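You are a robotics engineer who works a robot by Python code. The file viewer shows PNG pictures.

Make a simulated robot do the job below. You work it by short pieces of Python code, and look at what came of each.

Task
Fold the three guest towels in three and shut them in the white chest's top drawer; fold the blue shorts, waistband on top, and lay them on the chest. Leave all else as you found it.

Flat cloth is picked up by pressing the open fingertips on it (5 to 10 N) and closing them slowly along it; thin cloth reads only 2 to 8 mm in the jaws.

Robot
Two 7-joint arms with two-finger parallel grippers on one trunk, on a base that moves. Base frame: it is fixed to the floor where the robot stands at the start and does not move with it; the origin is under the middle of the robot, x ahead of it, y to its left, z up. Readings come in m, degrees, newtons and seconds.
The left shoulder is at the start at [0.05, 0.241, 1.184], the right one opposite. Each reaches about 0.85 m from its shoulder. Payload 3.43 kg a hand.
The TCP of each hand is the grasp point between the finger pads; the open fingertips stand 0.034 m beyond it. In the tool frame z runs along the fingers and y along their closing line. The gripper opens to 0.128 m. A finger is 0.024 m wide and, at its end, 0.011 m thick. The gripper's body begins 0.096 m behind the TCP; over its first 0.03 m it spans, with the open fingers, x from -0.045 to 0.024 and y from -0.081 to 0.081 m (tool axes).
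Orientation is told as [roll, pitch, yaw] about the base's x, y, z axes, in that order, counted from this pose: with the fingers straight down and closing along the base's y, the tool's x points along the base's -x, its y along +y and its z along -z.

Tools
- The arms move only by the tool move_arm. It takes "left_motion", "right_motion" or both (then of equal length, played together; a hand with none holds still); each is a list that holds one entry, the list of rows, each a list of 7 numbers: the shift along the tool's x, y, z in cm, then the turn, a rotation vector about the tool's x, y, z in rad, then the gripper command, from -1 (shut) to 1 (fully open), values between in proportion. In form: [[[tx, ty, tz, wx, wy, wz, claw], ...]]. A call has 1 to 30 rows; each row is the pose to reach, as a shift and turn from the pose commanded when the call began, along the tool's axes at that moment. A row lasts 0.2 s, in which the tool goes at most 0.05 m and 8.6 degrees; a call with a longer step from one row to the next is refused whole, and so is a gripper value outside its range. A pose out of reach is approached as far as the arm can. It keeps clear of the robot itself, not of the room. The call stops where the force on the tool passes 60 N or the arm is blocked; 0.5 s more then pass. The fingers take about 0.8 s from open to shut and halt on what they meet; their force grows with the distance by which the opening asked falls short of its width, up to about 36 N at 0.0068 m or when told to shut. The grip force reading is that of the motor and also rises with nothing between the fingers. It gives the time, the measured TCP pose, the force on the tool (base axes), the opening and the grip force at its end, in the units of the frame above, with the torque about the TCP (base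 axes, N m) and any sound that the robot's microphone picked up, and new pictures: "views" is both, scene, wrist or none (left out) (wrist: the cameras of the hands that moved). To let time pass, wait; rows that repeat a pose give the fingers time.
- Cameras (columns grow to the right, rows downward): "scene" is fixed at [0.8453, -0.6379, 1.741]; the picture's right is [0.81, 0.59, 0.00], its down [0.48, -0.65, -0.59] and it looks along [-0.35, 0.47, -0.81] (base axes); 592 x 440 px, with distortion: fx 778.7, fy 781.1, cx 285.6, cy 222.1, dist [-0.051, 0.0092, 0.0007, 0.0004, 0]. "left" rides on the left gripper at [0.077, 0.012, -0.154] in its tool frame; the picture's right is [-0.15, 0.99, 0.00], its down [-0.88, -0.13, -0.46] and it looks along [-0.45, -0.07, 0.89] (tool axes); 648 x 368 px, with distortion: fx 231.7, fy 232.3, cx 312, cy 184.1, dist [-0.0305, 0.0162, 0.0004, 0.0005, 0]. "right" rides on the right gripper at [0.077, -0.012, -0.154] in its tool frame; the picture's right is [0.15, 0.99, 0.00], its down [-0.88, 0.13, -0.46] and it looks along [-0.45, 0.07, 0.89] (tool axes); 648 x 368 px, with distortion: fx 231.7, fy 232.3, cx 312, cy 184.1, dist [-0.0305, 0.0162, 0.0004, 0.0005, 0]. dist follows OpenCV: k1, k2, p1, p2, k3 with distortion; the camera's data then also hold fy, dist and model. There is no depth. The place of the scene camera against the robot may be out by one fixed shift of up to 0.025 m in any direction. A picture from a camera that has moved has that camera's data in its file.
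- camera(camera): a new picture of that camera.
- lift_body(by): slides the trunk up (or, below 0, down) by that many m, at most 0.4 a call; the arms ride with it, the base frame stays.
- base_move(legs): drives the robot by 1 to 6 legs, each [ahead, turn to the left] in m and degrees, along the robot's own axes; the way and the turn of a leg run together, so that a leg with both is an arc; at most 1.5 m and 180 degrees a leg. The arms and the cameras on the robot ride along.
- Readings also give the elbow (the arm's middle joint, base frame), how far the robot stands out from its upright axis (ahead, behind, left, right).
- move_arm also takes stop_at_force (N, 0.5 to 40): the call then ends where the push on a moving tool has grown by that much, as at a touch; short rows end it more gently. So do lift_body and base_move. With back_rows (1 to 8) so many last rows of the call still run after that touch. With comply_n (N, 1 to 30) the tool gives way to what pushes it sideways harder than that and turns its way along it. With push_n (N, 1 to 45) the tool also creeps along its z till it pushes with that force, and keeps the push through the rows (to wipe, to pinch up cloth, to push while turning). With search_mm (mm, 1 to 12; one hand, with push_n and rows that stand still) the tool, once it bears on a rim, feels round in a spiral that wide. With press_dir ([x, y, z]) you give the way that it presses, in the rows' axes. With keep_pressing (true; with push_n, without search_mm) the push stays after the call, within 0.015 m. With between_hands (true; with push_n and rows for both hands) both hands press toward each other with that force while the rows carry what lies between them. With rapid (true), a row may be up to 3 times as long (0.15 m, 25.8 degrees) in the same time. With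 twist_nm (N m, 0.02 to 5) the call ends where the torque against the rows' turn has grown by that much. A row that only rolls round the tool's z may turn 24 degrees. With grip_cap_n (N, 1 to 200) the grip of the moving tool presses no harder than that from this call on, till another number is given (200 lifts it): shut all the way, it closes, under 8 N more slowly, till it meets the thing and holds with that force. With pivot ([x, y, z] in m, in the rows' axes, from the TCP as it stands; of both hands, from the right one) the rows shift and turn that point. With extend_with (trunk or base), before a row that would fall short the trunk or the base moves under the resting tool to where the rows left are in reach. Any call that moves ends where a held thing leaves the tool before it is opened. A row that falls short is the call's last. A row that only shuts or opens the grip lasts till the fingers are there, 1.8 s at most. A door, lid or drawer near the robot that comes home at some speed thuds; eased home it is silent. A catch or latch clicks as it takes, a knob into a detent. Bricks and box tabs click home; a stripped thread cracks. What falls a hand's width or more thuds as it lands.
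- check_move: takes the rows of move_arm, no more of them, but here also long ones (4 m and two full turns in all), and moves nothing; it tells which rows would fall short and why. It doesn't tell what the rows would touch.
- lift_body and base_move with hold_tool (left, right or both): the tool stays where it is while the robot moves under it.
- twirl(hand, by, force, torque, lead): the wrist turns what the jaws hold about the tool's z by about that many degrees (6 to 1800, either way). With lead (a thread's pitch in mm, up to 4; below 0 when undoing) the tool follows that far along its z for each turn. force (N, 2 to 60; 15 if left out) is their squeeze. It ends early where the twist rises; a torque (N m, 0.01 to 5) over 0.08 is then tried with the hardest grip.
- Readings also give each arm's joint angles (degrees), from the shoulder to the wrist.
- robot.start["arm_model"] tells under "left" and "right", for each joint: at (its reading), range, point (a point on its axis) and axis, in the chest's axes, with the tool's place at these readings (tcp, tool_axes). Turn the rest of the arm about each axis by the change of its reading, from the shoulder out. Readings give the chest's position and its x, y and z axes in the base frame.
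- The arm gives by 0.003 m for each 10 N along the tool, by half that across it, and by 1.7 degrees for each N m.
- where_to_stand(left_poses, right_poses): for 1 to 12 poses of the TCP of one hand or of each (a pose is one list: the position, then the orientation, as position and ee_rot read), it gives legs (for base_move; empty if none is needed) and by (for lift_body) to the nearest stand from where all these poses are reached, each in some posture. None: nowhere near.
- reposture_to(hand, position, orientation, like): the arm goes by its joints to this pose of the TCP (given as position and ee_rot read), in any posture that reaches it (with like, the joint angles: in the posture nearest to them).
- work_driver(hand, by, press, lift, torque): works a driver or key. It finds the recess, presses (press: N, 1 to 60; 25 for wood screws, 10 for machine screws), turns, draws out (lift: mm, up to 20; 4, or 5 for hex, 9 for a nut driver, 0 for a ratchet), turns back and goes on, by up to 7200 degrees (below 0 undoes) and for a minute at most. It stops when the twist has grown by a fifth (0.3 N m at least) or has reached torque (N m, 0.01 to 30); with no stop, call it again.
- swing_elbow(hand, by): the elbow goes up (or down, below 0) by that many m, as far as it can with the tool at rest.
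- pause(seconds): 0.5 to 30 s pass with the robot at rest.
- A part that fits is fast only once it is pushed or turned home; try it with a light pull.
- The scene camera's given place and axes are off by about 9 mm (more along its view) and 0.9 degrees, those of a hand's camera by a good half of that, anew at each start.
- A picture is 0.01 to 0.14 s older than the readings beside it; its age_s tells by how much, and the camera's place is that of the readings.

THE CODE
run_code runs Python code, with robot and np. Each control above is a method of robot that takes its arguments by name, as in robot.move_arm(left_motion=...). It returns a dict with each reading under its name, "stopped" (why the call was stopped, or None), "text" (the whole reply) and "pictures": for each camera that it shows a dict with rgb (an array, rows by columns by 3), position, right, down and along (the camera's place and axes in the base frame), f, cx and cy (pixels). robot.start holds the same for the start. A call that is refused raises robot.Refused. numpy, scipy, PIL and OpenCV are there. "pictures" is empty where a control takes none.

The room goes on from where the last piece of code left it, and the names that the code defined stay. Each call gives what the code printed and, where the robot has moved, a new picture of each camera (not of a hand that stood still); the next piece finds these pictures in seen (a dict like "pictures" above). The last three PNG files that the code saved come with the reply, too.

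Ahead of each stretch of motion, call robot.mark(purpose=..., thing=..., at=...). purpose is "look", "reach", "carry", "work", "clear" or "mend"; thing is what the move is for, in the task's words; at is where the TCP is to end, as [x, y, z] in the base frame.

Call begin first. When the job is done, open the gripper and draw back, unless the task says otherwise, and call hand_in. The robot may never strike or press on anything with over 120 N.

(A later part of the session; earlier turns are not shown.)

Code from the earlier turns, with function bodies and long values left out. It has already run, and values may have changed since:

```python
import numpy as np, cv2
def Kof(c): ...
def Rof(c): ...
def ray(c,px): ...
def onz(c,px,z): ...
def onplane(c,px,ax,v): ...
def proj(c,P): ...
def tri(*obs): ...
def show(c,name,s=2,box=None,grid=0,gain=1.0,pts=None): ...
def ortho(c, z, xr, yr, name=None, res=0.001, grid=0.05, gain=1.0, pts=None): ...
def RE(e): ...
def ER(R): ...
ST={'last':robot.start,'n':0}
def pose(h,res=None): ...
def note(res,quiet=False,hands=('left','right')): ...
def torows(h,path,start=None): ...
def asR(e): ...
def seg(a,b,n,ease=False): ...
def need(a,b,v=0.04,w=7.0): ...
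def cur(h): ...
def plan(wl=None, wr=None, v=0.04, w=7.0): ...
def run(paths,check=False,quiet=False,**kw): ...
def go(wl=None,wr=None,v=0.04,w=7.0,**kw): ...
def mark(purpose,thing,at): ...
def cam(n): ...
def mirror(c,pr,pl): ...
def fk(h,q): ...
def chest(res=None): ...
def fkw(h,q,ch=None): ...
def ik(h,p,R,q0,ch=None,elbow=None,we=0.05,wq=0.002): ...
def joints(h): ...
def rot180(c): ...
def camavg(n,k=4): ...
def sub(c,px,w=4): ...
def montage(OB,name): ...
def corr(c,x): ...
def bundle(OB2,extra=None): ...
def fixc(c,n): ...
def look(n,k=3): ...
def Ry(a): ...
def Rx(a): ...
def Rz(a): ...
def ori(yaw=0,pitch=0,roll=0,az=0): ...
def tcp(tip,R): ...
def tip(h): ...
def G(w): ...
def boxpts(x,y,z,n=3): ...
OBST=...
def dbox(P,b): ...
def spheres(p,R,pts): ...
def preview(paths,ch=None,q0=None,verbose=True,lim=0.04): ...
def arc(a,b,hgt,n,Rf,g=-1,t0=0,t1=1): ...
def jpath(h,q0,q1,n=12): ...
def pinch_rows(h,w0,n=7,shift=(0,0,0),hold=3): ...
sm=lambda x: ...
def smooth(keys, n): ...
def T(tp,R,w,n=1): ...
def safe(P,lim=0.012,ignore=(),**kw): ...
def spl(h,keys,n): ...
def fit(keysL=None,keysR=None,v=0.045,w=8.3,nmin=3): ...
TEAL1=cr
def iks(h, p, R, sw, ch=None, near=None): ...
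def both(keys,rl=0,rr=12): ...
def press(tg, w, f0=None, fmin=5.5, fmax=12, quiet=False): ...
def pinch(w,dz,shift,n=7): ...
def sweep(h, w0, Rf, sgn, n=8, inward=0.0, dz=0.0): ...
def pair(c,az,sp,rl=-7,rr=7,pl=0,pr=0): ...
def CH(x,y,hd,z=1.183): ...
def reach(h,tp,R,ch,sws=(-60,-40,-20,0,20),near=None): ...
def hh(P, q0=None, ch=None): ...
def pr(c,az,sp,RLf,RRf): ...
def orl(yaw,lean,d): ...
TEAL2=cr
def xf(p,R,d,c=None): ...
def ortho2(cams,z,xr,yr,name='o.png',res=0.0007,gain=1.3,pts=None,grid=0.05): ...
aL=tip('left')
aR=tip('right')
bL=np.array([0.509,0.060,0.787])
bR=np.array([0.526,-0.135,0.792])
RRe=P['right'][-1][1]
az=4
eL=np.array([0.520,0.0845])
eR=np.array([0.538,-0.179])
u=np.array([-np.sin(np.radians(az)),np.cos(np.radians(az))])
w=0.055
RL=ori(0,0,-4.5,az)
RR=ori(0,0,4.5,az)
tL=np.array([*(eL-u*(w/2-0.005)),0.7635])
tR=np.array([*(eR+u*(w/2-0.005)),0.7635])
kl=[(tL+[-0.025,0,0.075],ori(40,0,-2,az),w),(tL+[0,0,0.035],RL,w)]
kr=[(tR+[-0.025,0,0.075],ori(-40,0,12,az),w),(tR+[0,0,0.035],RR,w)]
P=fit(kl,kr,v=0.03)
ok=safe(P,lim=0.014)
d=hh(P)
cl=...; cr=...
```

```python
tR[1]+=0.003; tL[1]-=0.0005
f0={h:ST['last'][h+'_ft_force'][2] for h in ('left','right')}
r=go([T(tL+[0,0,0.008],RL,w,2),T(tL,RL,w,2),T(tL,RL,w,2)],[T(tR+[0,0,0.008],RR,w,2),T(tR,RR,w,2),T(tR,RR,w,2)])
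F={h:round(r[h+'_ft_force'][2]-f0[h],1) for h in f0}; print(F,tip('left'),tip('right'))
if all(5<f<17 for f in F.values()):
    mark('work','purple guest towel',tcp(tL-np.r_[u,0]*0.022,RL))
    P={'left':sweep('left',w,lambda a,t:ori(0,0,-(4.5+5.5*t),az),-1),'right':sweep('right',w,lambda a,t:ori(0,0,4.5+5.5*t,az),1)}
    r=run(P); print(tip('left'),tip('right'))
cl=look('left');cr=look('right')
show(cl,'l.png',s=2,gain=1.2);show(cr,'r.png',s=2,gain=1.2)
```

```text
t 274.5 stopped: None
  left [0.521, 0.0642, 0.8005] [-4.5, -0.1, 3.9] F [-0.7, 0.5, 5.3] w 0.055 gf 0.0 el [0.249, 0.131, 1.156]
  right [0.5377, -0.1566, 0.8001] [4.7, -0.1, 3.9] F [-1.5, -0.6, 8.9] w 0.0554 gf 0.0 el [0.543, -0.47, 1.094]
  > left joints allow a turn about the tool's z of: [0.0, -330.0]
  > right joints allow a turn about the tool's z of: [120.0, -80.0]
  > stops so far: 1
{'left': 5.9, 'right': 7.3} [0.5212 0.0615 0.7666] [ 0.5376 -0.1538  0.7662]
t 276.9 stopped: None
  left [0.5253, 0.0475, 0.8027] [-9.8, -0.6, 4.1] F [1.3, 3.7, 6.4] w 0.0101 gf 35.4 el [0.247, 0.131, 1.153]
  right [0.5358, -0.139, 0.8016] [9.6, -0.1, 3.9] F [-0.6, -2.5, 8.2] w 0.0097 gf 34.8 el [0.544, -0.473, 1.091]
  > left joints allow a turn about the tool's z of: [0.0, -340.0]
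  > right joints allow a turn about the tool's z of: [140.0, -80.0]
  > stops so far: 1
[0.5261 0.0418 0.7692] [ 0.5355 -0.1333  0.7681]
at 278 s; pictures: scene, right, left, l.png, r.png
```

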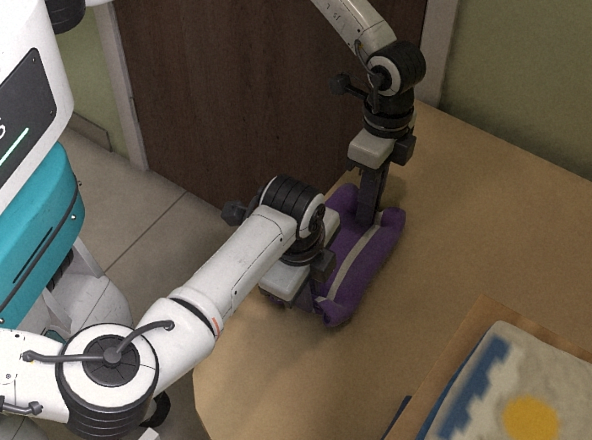

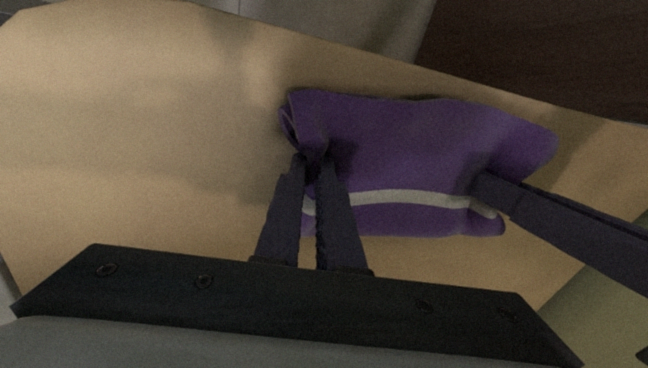

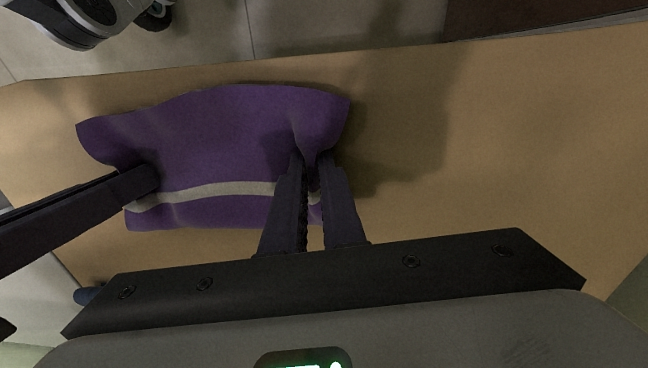

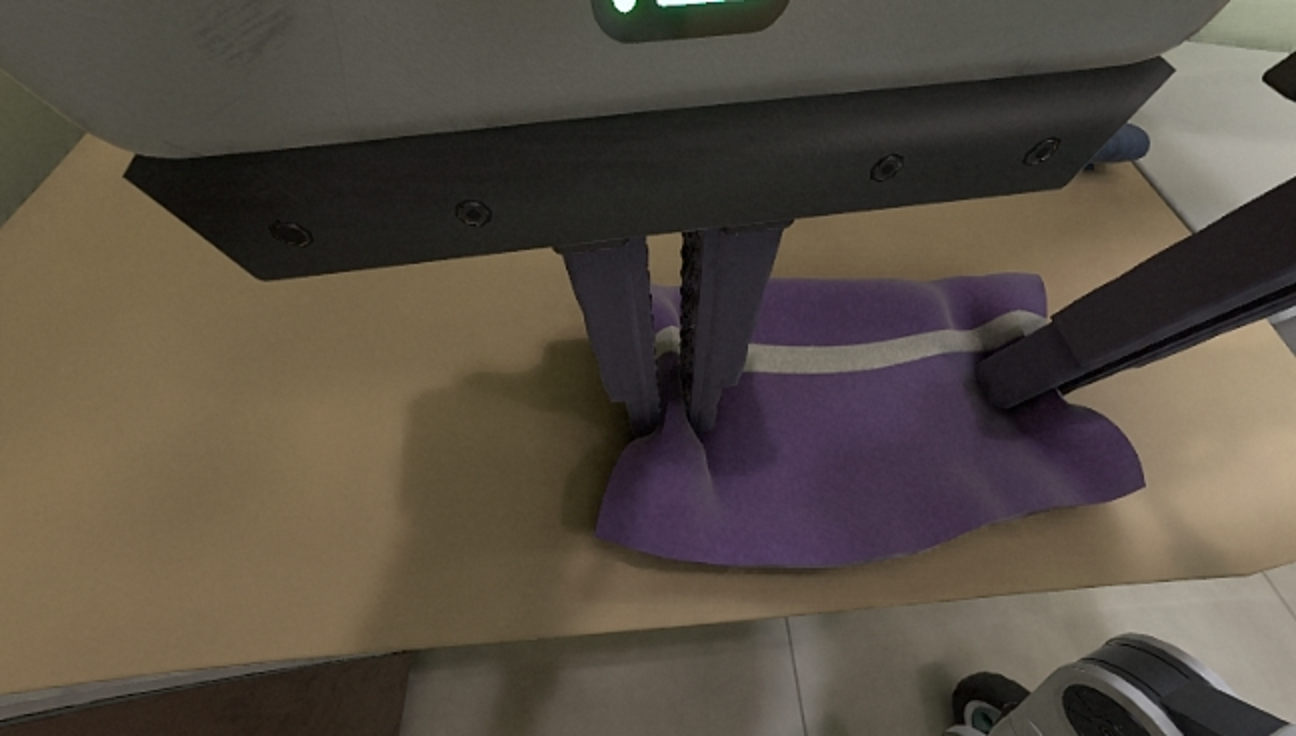

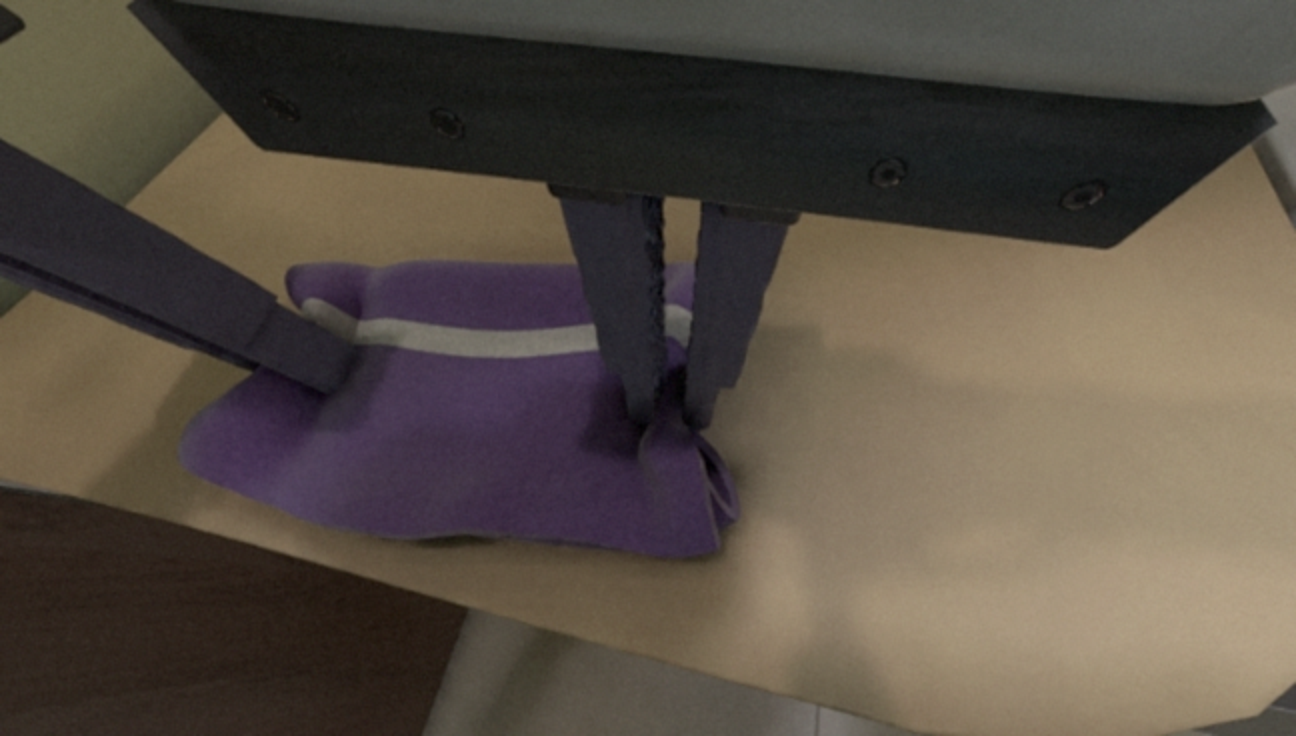

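```python
sp=0.177
ks=[pair((0.531,-0.05,0.80),5,sp,-9,9),pair((0.54,-0.13,0.865),9,sp,-7,7),pair((0.572,-0.385,0.875),20,sp,-7,7)]
P=fit([k[0] for k in ks],[k[1] for k in ks],v=0.035)
ok=safe(P,lim=0.014); d=hh(P)
if ok:
    mark('carry','purple guest towel',P['left'][-1][0])
    r=run(P)
    cs=look('scene',1); cl=look('left',1);cr=look('right',1)
    show(cl,'l.png',s=2,gain=1.2);show(cr,'r.png',s=2,gain=1.2)
    print(joints('left'),joints('right'))
```

```text
left n 14 ikerr 0.0000 {} qend [ 90.  26. -98. 114. -94.  76. -85.] elb [0.43 0.01 1.18]
right n 14 ikerr 0.0000 {} qend [  84.   47.  -90.  118.  -93.   81. -116.] elb [ 0.57 -0.8   1.16]
OK
hand-hand (0.044, 'body', 'body', 5)
t 283.5 stopped: None
  left [0.5393, -0.2989, 0.9054] [-7.0, 0.5, 20.0] F [-1.0, -1.2, -1.4] w 0.0097 gf 34.4 el [0.434, 0.011, 1.178]
  right [0.6039, -0.4709, 0.905] [7.0, 0.2, 20.0] F [-1.0, 1.8, 1.0] w 0.0086 gf 31.6 el [0.566, -0.794, 1.15]
  > left joints allow a turn about the tool's z of: [80.0, -260.0]
  > right joints allow a turn about the tool's z of: [290.0, -50.0]
  > stops so far: 1
[ 90.   25.8 -97.9 114.3 -93.3  75.8 -85.1] [  82.1   47.2  -88.9  117.9  -93.8   82.1 -115.6]
at 284 s; pictures: scene, right, left, l.png, r.png
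```

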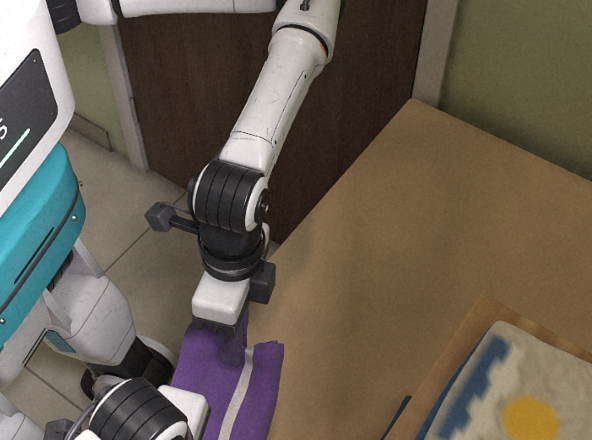

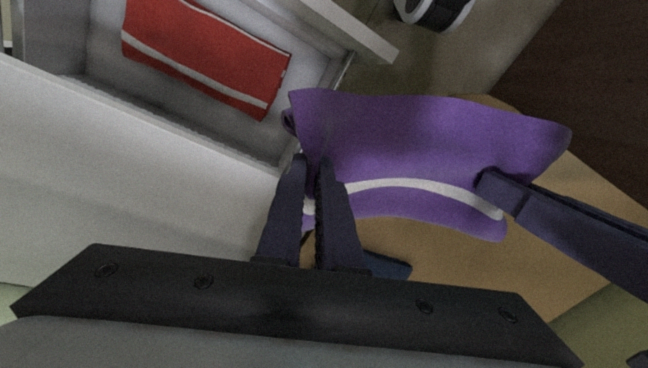

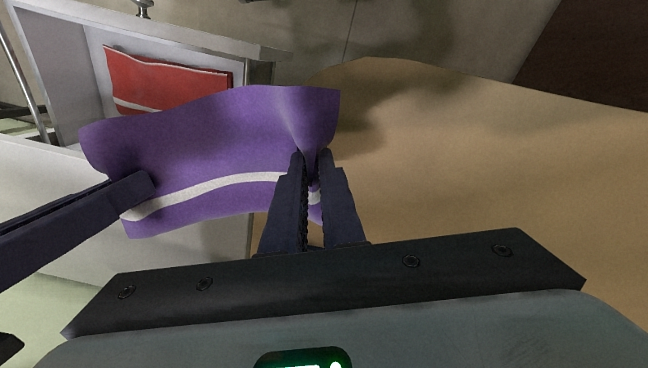

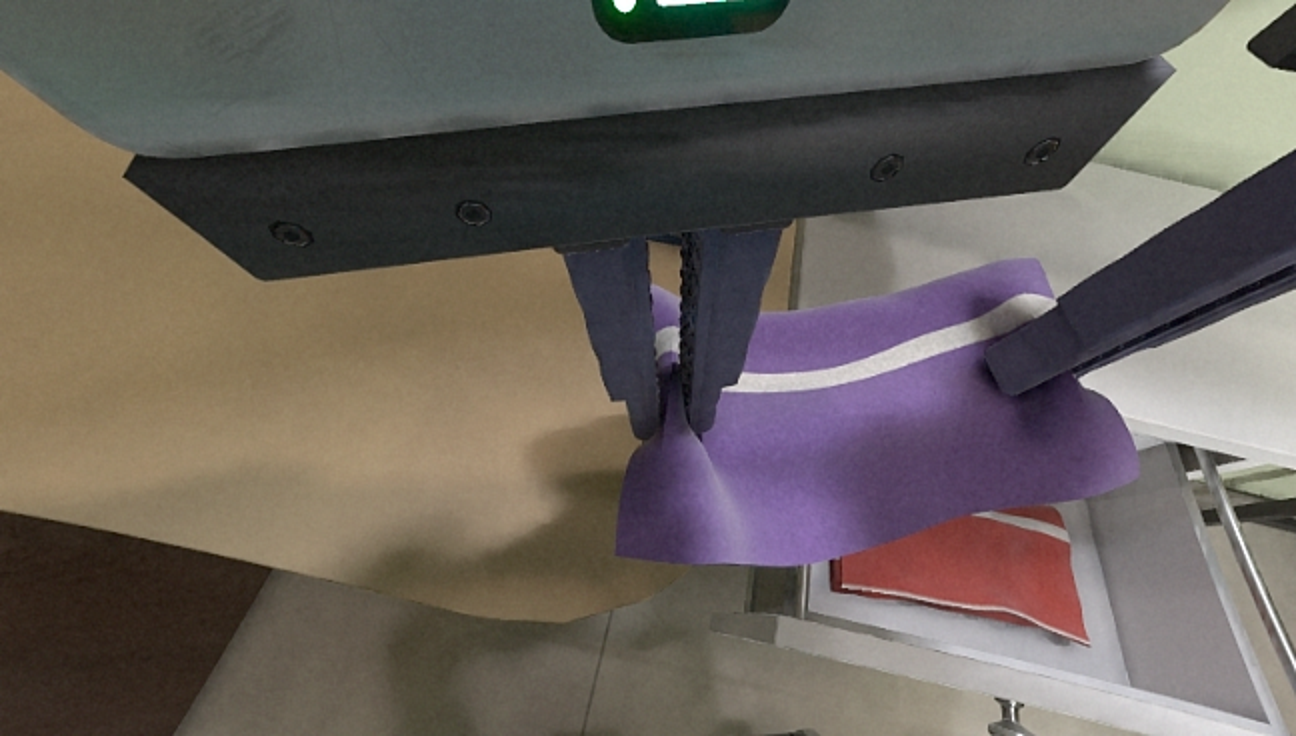

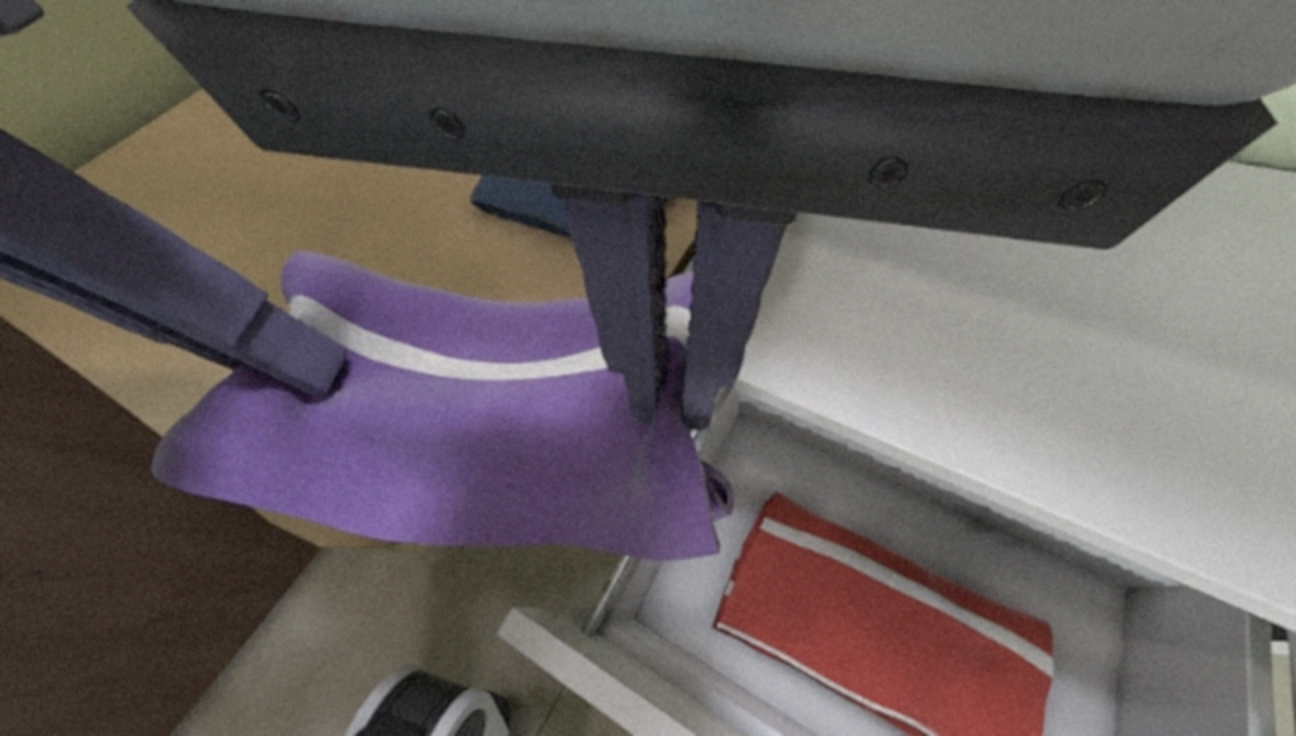

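```python
d=-26
mark('carry','purple guest towel',xf(*pose('left'),d)[0])
r=note(robot.base_move(legs=[[0,d]])); print(tip('left'),tip('right'),chest()[0],np.degrees(np.arctan2(chest()[1][1,0],chest()[1][0,0])))
ks=[pair((0.578,-0.632,0.82),-1,sp,-6,6),pair((0.585,-0.641,0.70),0,sp,-5,5),pair((0.591,-0.642,0.597),0,sp,-5,5)]
P=fit([k[0] for k in ks],[k[1] for k in ks],v=0.032)
ok=safe(P,lim=0.012); dd=hh(P)
if ok and not r['stopped']:
    mark('carry','purple guest towel',P['left'][-1][0])
    r=run(P)
cl=look('left');cr=look('right')
show(cl,'l.png',s=2,gain=1.2);show(cr,'r.png',s=2,gain=1.2)
```

```text
t 285.6 stopped: None
  left [0.5564, -0.4634, 0.9061] [-7.0, 0.6, -5.8] F [-0.6, -1.5, -1.5] w 0.0097 gf 34.2 el [0.598, -0.139, 1.179]
  right [0.539, -0.6471, 0.9046] [7.0, 0.2, -6.0] F [-1.0, 0.5, 2.2] w 0.0086 gf 30.2 el [0.363, -0.921, 1.15]
  > stops so far: 1
[ 0.5556 -0.4675  0.8724] [ 0.5393 -0.643   0.8709] [ 0.1922 -0.4183  1.1809] -12.18639311146607
left n 14 ikerr 0.0000 {'chest': (0.021, 'body', 13), 'dfront': (0.039, 'body', 13), 'dleft': (0.04, 'body', 13)} qend [  61.   -2. -112.   59. -107.   54.  -96.] elb [ 0.55 -0.28  1.02]
right n 14 ikerr 0.0000 {'chest': (0.021, 'body', 13), 'dfront': (0.039, 'body', 13), 'dright': (0.037, 'body', 13)} qend [  57.   35.  -98.   72. -105.   54. -151.] elb [ 0.37 -0.87  1.04]
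OK
hand-hand (0.036, 'body', 'body', 9)
t 289.4 stopped: None
  left [0.5912, -0.5508, 0.631] [-5.0, -0.1, -0.1] F [0.3, -1.9, -1.2] w 0.0097 gf 34.4 el [0.546, -0.278, 1.024]
  right [0.5902, -0.7336, 0.631] [4.7, 0.0, -0.1] F [0.1, 1.8, 1.7] w 0.0086 gf 30.9 el [0.371, -0.871, 1.036]
  > left joints allow a turn about the tool's z of: [70.0, -290.0]
  > right joints allow a turn about the tool's z of: [350.0, -20.0]
  > stops so far: 1
at 289 s; pictures: scene, right, left, l.png, r.png
```

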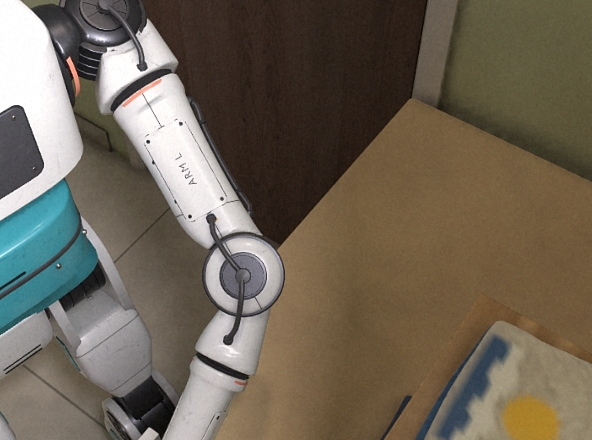

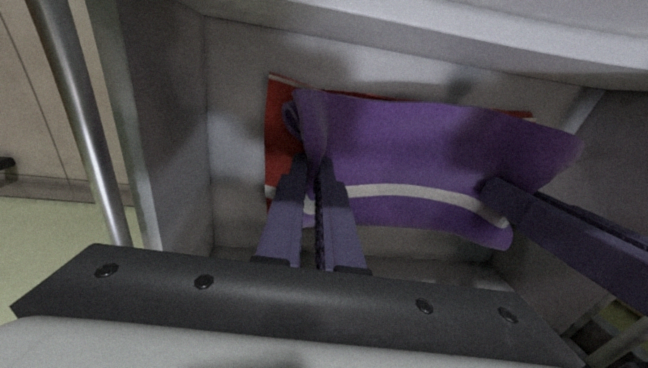

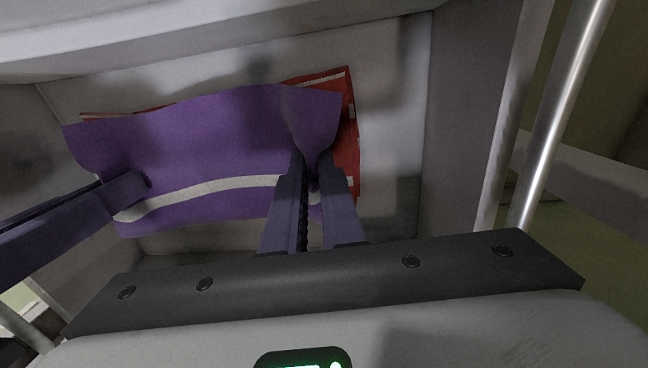

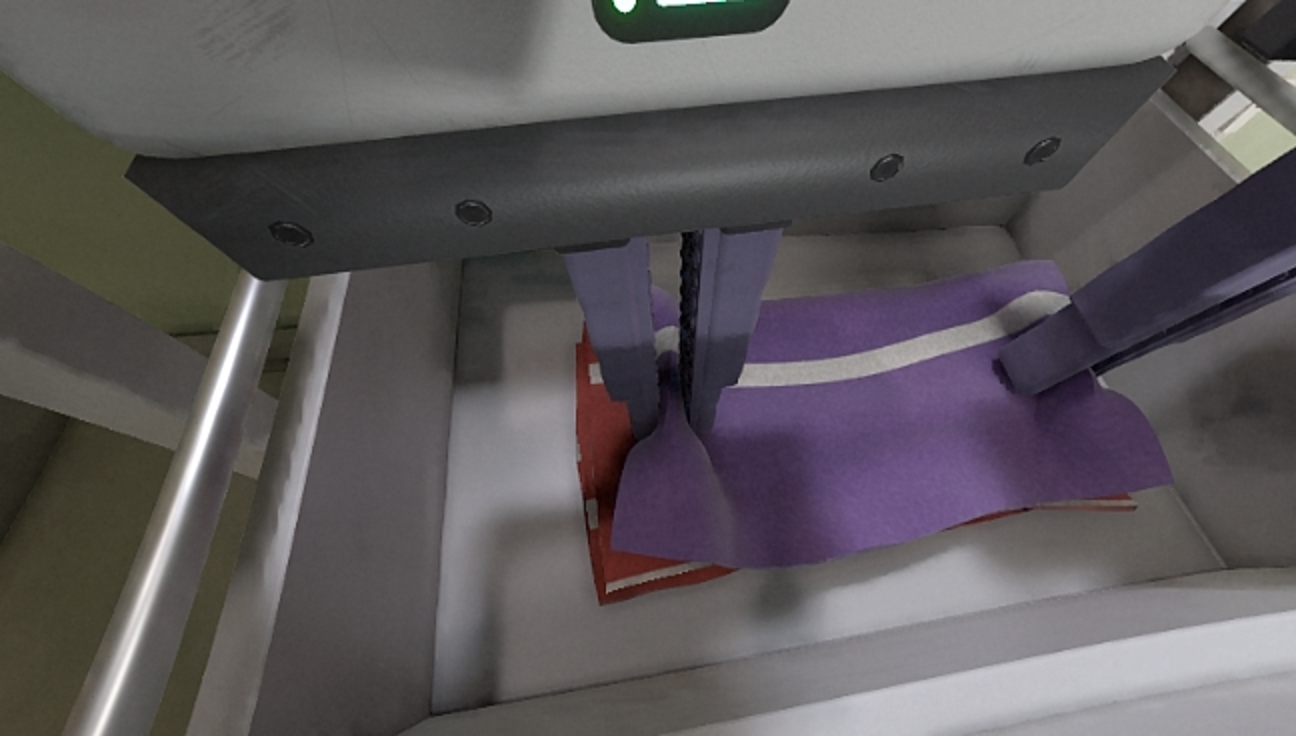

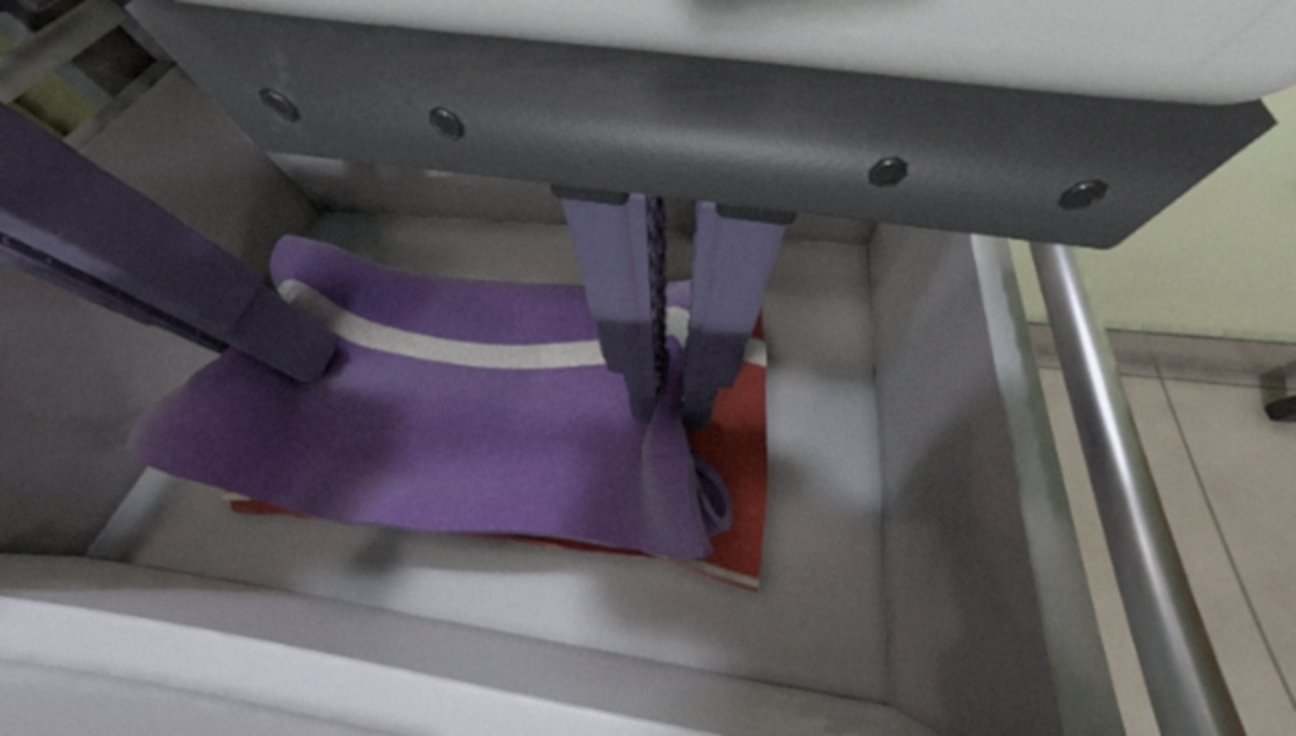

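```python
def release_drawer(x,yl,yr,z):
    wl=[T((x,yl+0.012,z+0.003),ori(0,0,-2),0.035,5),T((x,yl+0.042,z+0.001),ori(0,0,0),0.035,3),T((x-0.002,yl+0.045,z+0.05),ori(0,0,0),0.035,2)]
    wr=[T((x,yr-0.012,z+0.003),ori(0,0,2),0.035,5),T((x,yr-0.042,z+0.001),ori(0,0,0),0.035,3),T((x-0.002,yr-0.045,z+0.05),ori(0,0,0),0.035,2)]
    return plan(wl,wr,v=0.03)
P=release_drawer(0.591,-0.5537,-0.7305,0.596)
if safe(P,lim=0.012):
    mark('clear','purple guest towel',P['left'][-1][0])
    r=run(P)
    cl=look('left');cr=look('right')
    show(cl,'l.png',s=2,gain=1.2);show(cr,'r.png',s=2,gain=1.2)
    ortho2([cl,cr],0.595,(0.45,0.75),(-0.87,-0.42),res=0.0007)
```

```text
left n 10 ikerr 0.0000 {'table': (0.043, 'body', 8), 'chest': (0.021, 'body', 3), 'dfront': (0.039, 'body', 0), 'dleft': (0.041, 'body', 0)} qend [  68.    5. -112.   75. -107.   63.  -89.] elb [ 0.57 -0.24  1.06]
right n 10 ikerr 0.0000 {'chest': (0.021, 'body', 1), 'dfront': (0.04, 'body', 0), 'dright': (0.039, 'body', 0)} qend [  63.   42.  -99.   80. -107.   61. -148.] elb [ 0.36 -0.9   1.07]
OK
t 291.8 stopped: None
  left [0.5893, -0.5078, 0.68] [-0.2, 0.0, 0.2] F [0.7, -0.2, -2.1] w 0.0347 gf 0.0 el [0.573, -0.243, 1.059]
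  right [0.5896, -0.7759, 0.6803] [0.3, 0.0, 0.2] F [-0.2, 1.1, 1.4] w 0.0343 gf 0.1 el [0.36, -0.898, 1.068]
  > left joints allow a turn about the tool's z of: [80.0, -290.0]
  > right joints allow a turn about the tool's z of: [330.0, -20.0]
  > stops so far: 1
at 292 s; pictures: scene, right, left, l.png, r.png, o.png
```

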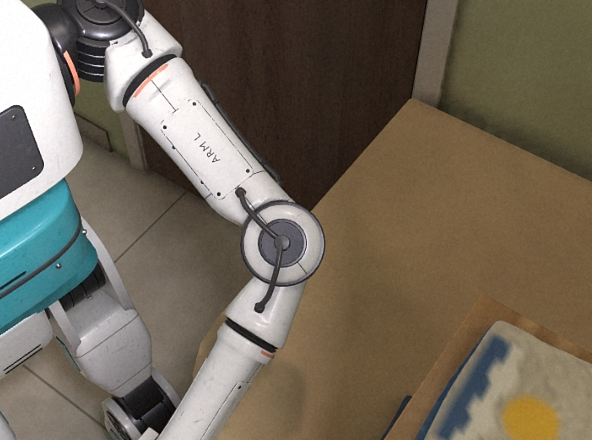

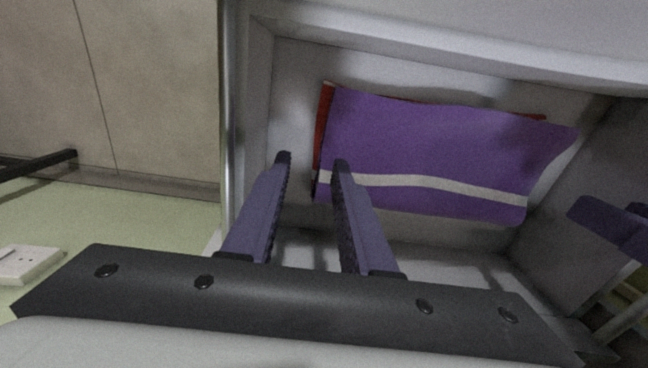

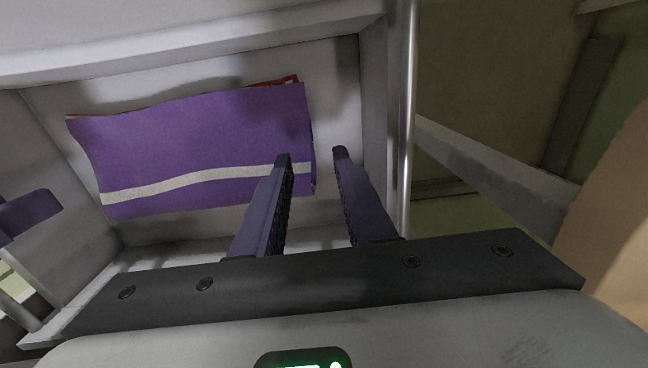

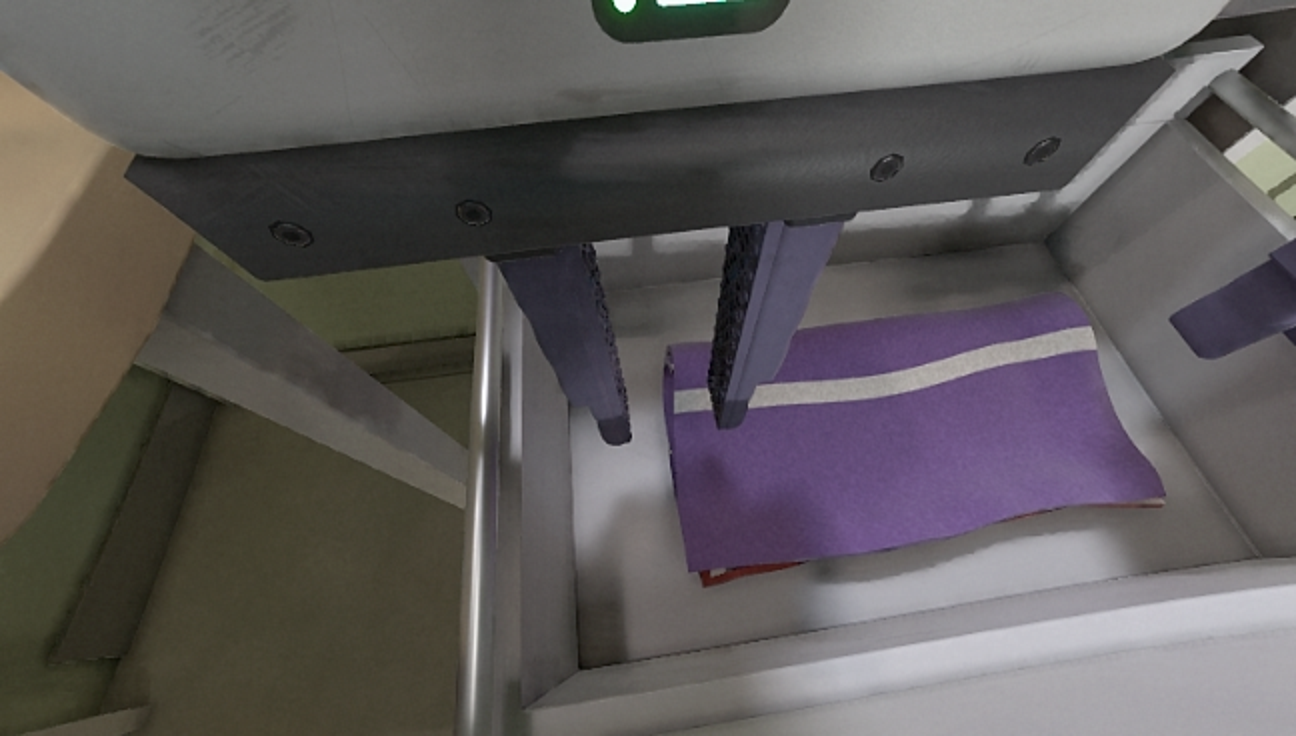

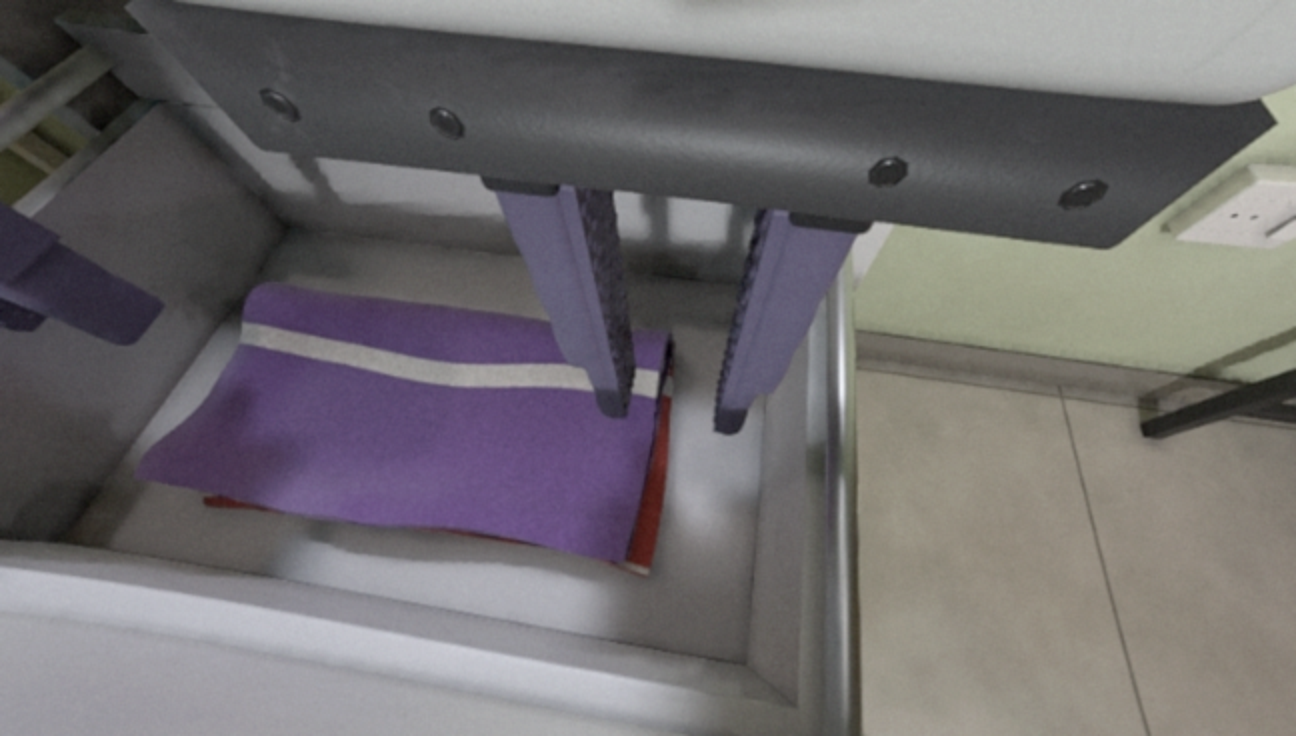

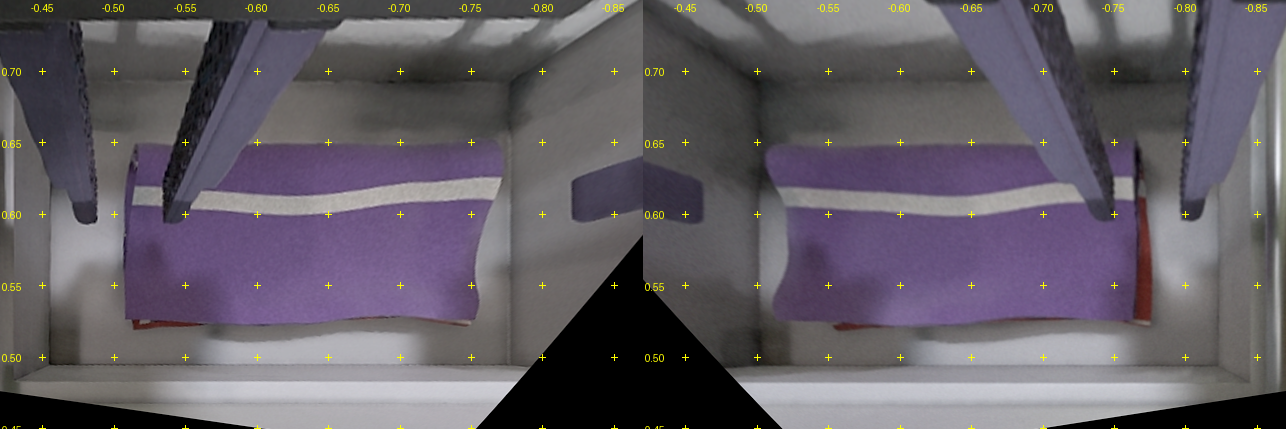

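```python
print(type(TEAL1), TEAL1.keys() if isinstance(TEAL1,dict) else len(TEAL1))
t1=TEAL1 if 'rgb' in TEAL1 else list(TEAL1.values())[0]
print(t1['position'],t1['along'],TEAL2['position'],TEAL2['along'])
show(t1,'a.png',s=2,gain=1.3,grid=50); show(TEAL2,'b.png',s=6,box=(160,70,330,230),gain=1.3,grid=20)
```

```text
<class 'dict'> dict_keys(['position', 'right', 'down', 'along', 'f', 'cx', 'cy', 'fy', 'dist', 'model', 'age_s', 'rgb'])
[ 0.545  -0.6132  1.236 ] [ 0.6573  0.1782 -0.7322] [ 0.4953 -0.5698  1.3356] [ 0.5749 -0.2199 -0.7882]
at 292 s; pictures: a.png, b.png
```

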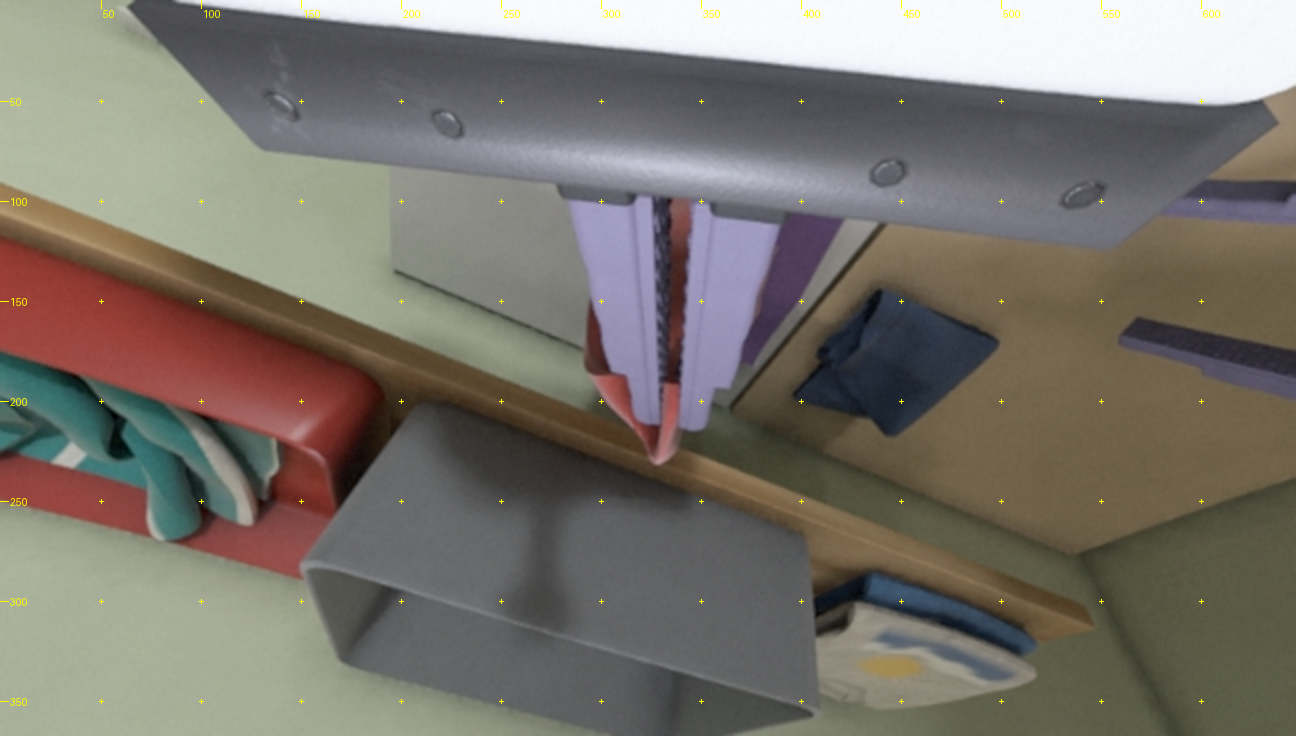

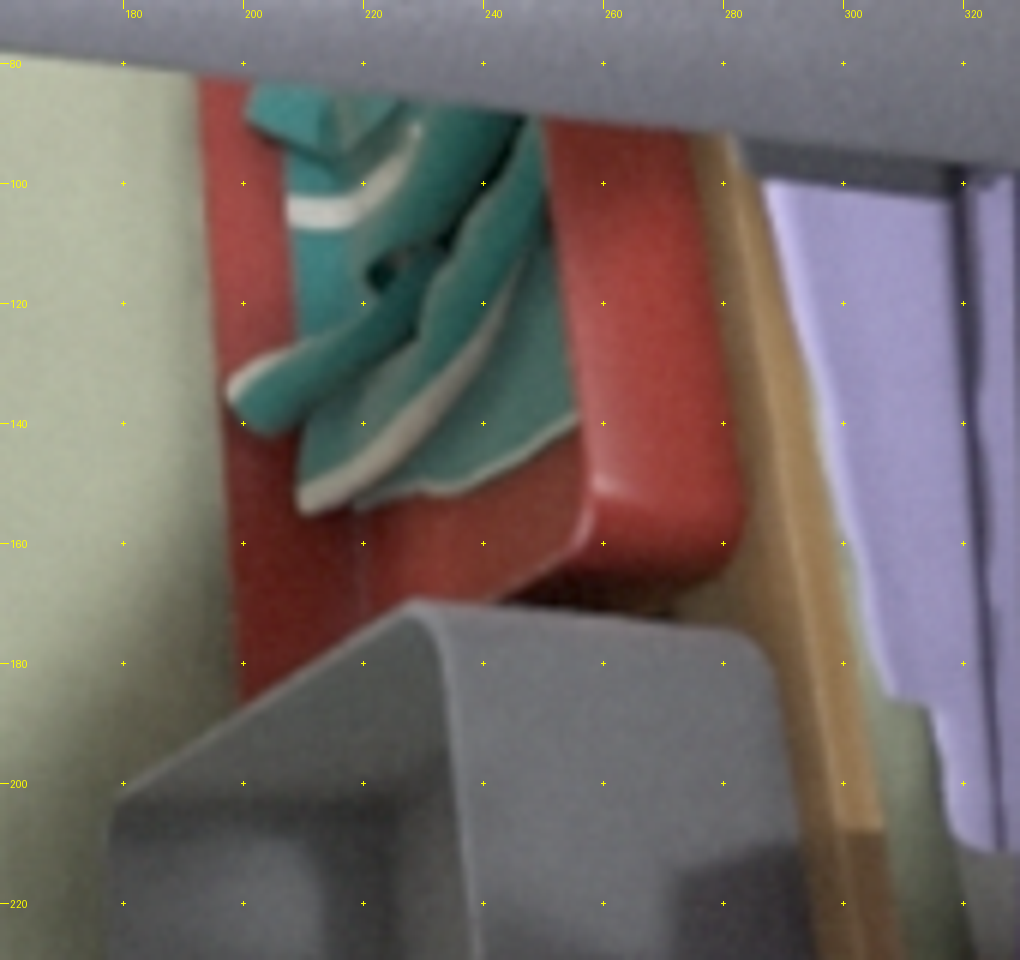

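```python
for nm,a,b in [('red rim FL',(157,225),(258,155)),('grey rim FR',(152,283),(231,171)),('pleat1',(124,260),(210,154)),('pleat2',(80,268),(198,136)),('stripe',(33,229),(208,104)),('hole',(60,222),(223,115))]:
    print(nm,tri((t1,a),(TEAL2,b)))
ortho2([t1,TEAL2],1.14,(0.72,1.08),(-1.3,-0.65),res=0.001)
```

```text
red rim FL (array([ 0.785 , -0.7144,  1.1254]), [0.0007, 0.0007])
grey rim FR (array([ 0.7847, -0.6843,  1.1731]), [0.0009, 0.0009])
pleat1 (array([ 1.0104, -0.8099,  1.0941]), [0.0008, 0.0008])
pleat2 (array([ 0.9916, -0.8405,  1.1261]), [0.001, 0.001])
stripe (array([ 1.0244, -0.9533,  1.0834]), [0.0003, 0.0003])
hole (array([ 0.9331, -0.873 ,  1.0956]), [0.0014, 0.0014])
at 292 s; pictures: o.png
```

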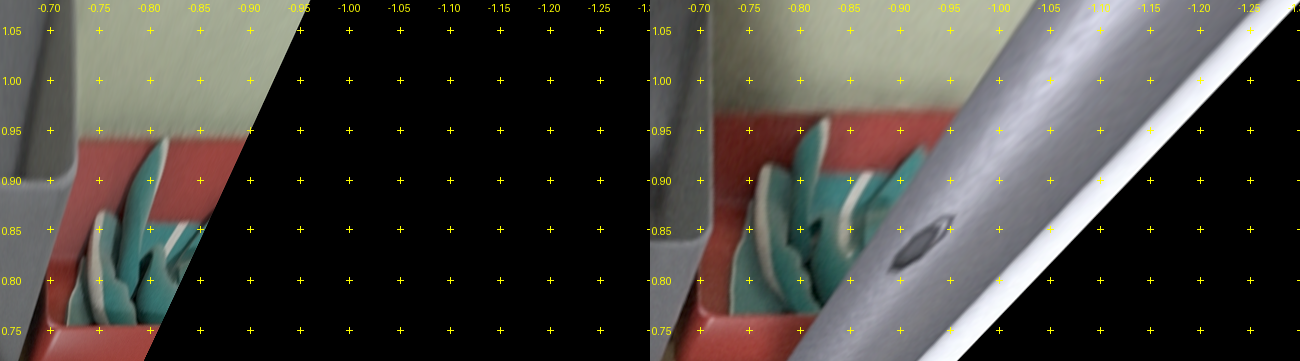

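```python
OBST['shelf']=((0.765,-1.4,1.057),(1.05,-0.18,1.085))
OBST['shirts']=((0.78,-0.42,1.07),(1.05,-0.19,1.14))
OBST['bins']=((0.775,-0.695,1.07),(1.05,-0.40,1.19))
OBST['tray']=((0.775,-1.2,1.07),(1.05,-0.70,1.14))
kl=[((0.588,-0.505,0.73),ori(2),0.04),((0.58,-0.47,0.84),ori(20),0.044),((0.57,-0.36,0.92),ori(50,-10),0.044),((0.57,-0.22,0.95),ori(75,-20),0.044)]
kr=[((0.588,-0.785,0.76),ori(-15),0.04),((0.60,-0.84,0.92),ori(-70,-15),0.044),((0.66,-0.88,1.12),ori(-125,-35),0.05),((0.73,-0.88,1.22),ori(-160,-38),0.05),((0.85,-0.87,1.235),ori(-179,-38),0.05)]
P=fit(kl,kr,v=0.048,w=8.5)
ok=safe(P,lim=0.012); d=hh(P)
Q=preview(P,verbose=False)
for i in range(0,len(P['right']),3): print(i,Q['right'][i][0].round(),Q['right'][i][1][3].round(2),Q['left'][i][0].round())
```

```text
left n 30 ikerr 0.0377 {'chest': (0.042, 'body', 0)} qend [  81.   72.  -72.  142. -100.   96.  -24.] elb [0.47 0.06 1.17]
right n 30 ikerr 0.0000 {'chest': (0.047, 'body', 0)} qend [ 112.   24.  -71.   32. -100.   84.   -5.] elb [ 0.43 -0.83  1.3 ]
left hand would fall short: row 26, 27, 28, 29, 30 (row 26: joint 4 at its end (1 is at the shoulder); short by 0.015 m and 3.0 degrees; the last pose is in reach with the trunk moved by -0.1 m; with extend_with the robot looks for a place from which the rows are in reach)
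NOT OK
hand-hand (0.105, 'body', 'body', 0)
0 [  65.   44.  -98.   84. -107.   63. -145.] [ 0.36 -0.91  1.08] [  70.    6. -111.   78. -107.   64.  -88.]
3 [  71.   49.  -95.   93. -104.   71. -134.] [ 0.34 -0.93  1.11] [  75.    9. -109.   86. -104.   69.  -84.]
6 [  76.   57.  -91.  101. -101.   75. -117.] [ 0.31 -0.95  1.14] [  80.   12. -105.   93. -101.   73.  -77.]
9 [ 80.  65. -86. 107. -99.  77. -97.] [ 0.28 -0.96  1.16] [  85.   16. -102.  100.  -97.   78.  -67.]
12 [ 85.  71. -81. 110. -97.  79. -76.] [ 0.25 -0.97  1.17] [ 89.  22. -99. 109. -95.  81. -55.]
15 [ 91.  73. -75. 108. -92.  81. -60.] [ 0.23 -0.97  1.19] [ 94.  29. -98. 120. -96.  84. -41.]
18 [ 97.  71. -71. 103. -93.  83. -39.] [ 0.25 -0.97  1.2 ] [ 97.  38. -97. 130. -96.  87. -29.]
21 [104.  61. -69.  91. -94.  89. -20.] [ 0.29 -0.96  1.23] [ 99.  48. -96. 138. -98.  88. -21.]
24 [108.  51. -69.  76. -96.  90.  -5.] [ 0.33 -0.93  1.25] [ 99.  58. -94. 142. -98.  90. -19.]
27 [110.  37. -70.  54. -99.  87.  -2.] [ 0.39 -0.88  1.28] [ 91.  67. -83. 142. -99.  94. -22.]
at 292 s; pictures: scene
```

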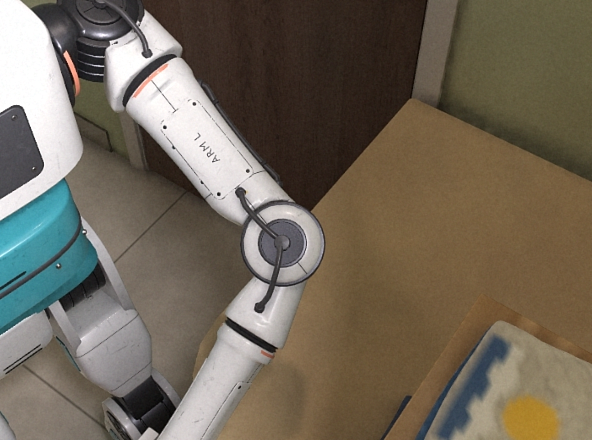

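```python
kl=[((0.588,-0.505,0.73),ori(2),0.04),((0.59,-0.47,0.83),ori(20),0.044),((0.61,-0.33,0.87),ori(45),0.044),((0.63,-0.12,0.88),ori(70),0.044)]
kr=[((0.588,-0.785,0.76),ori(-15),0.04),((0.60,-0.84,0.92),ori(-70,-15),0.044),((0.66,-0.87,1.12),ori(-125,-35),0.05),((0.73,-0.87,1.21),ori(-160,-38),0.05),((0.835,-0.86,1.22),ori(-179,-38),0.05)]
P=fit(kl,kr,v=0.048,w=8.5)
ok=safe(P,lim=0.012); d=hh(P)
if ok:
    mark('reach','teal guest towel',P['right'][-1][0])
    r=run(P)
    cr=look('right',4); TEAL3=cr
    show(rot180(cr),'r.png',s=2,gain=1.2,grid=0)
    ortho2([cr],1.09,(0.72,1.08),(-1.2,-0.6),res=0.0005)
```

```text
left n 30 ikerr 0.0000 {'shelf': (0.048, 'body', 25), 'chest': (0.043, 'body', 0)} qend [  94.   82. -101.  118.  -93.   84.  -61.] elb [0.42 0.09 1.18]
right n 30 ikerr 0.0000 {'chest': (0.047, 'body', 0)} qend [ 109.   31.  -71.   47. -100.   84.    3.] elb [ 0.41 -0.86  1.28]
OK
hand-hand (0.105, 'body', 'body', 0)
t 298.2 stopped: None
  left [0.6308, -0.1216, 0.9152] [0.1, 0.1, 69.6] F [-0.4, -1.4, -1.2] w 0.0441 gf 0.1 el [0.42, 0.09, 1.181]
  right [0.8141, -0.8596, 1.2465] [0.9, 38.0, -178.6] F [-1.2, 1.8, 2.7] w 0.0495 gf 0.1 el [0.412, -0.86, 1.275]
  > left joints allow a turn about the tool's z of: [110.0, -230.0]
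  > right joints allow a turn about the tool's z of: [170.0, -170.0]
  > stops so far: 1
at 298 s; pictures: scene, right, left, r.png, o.png
```

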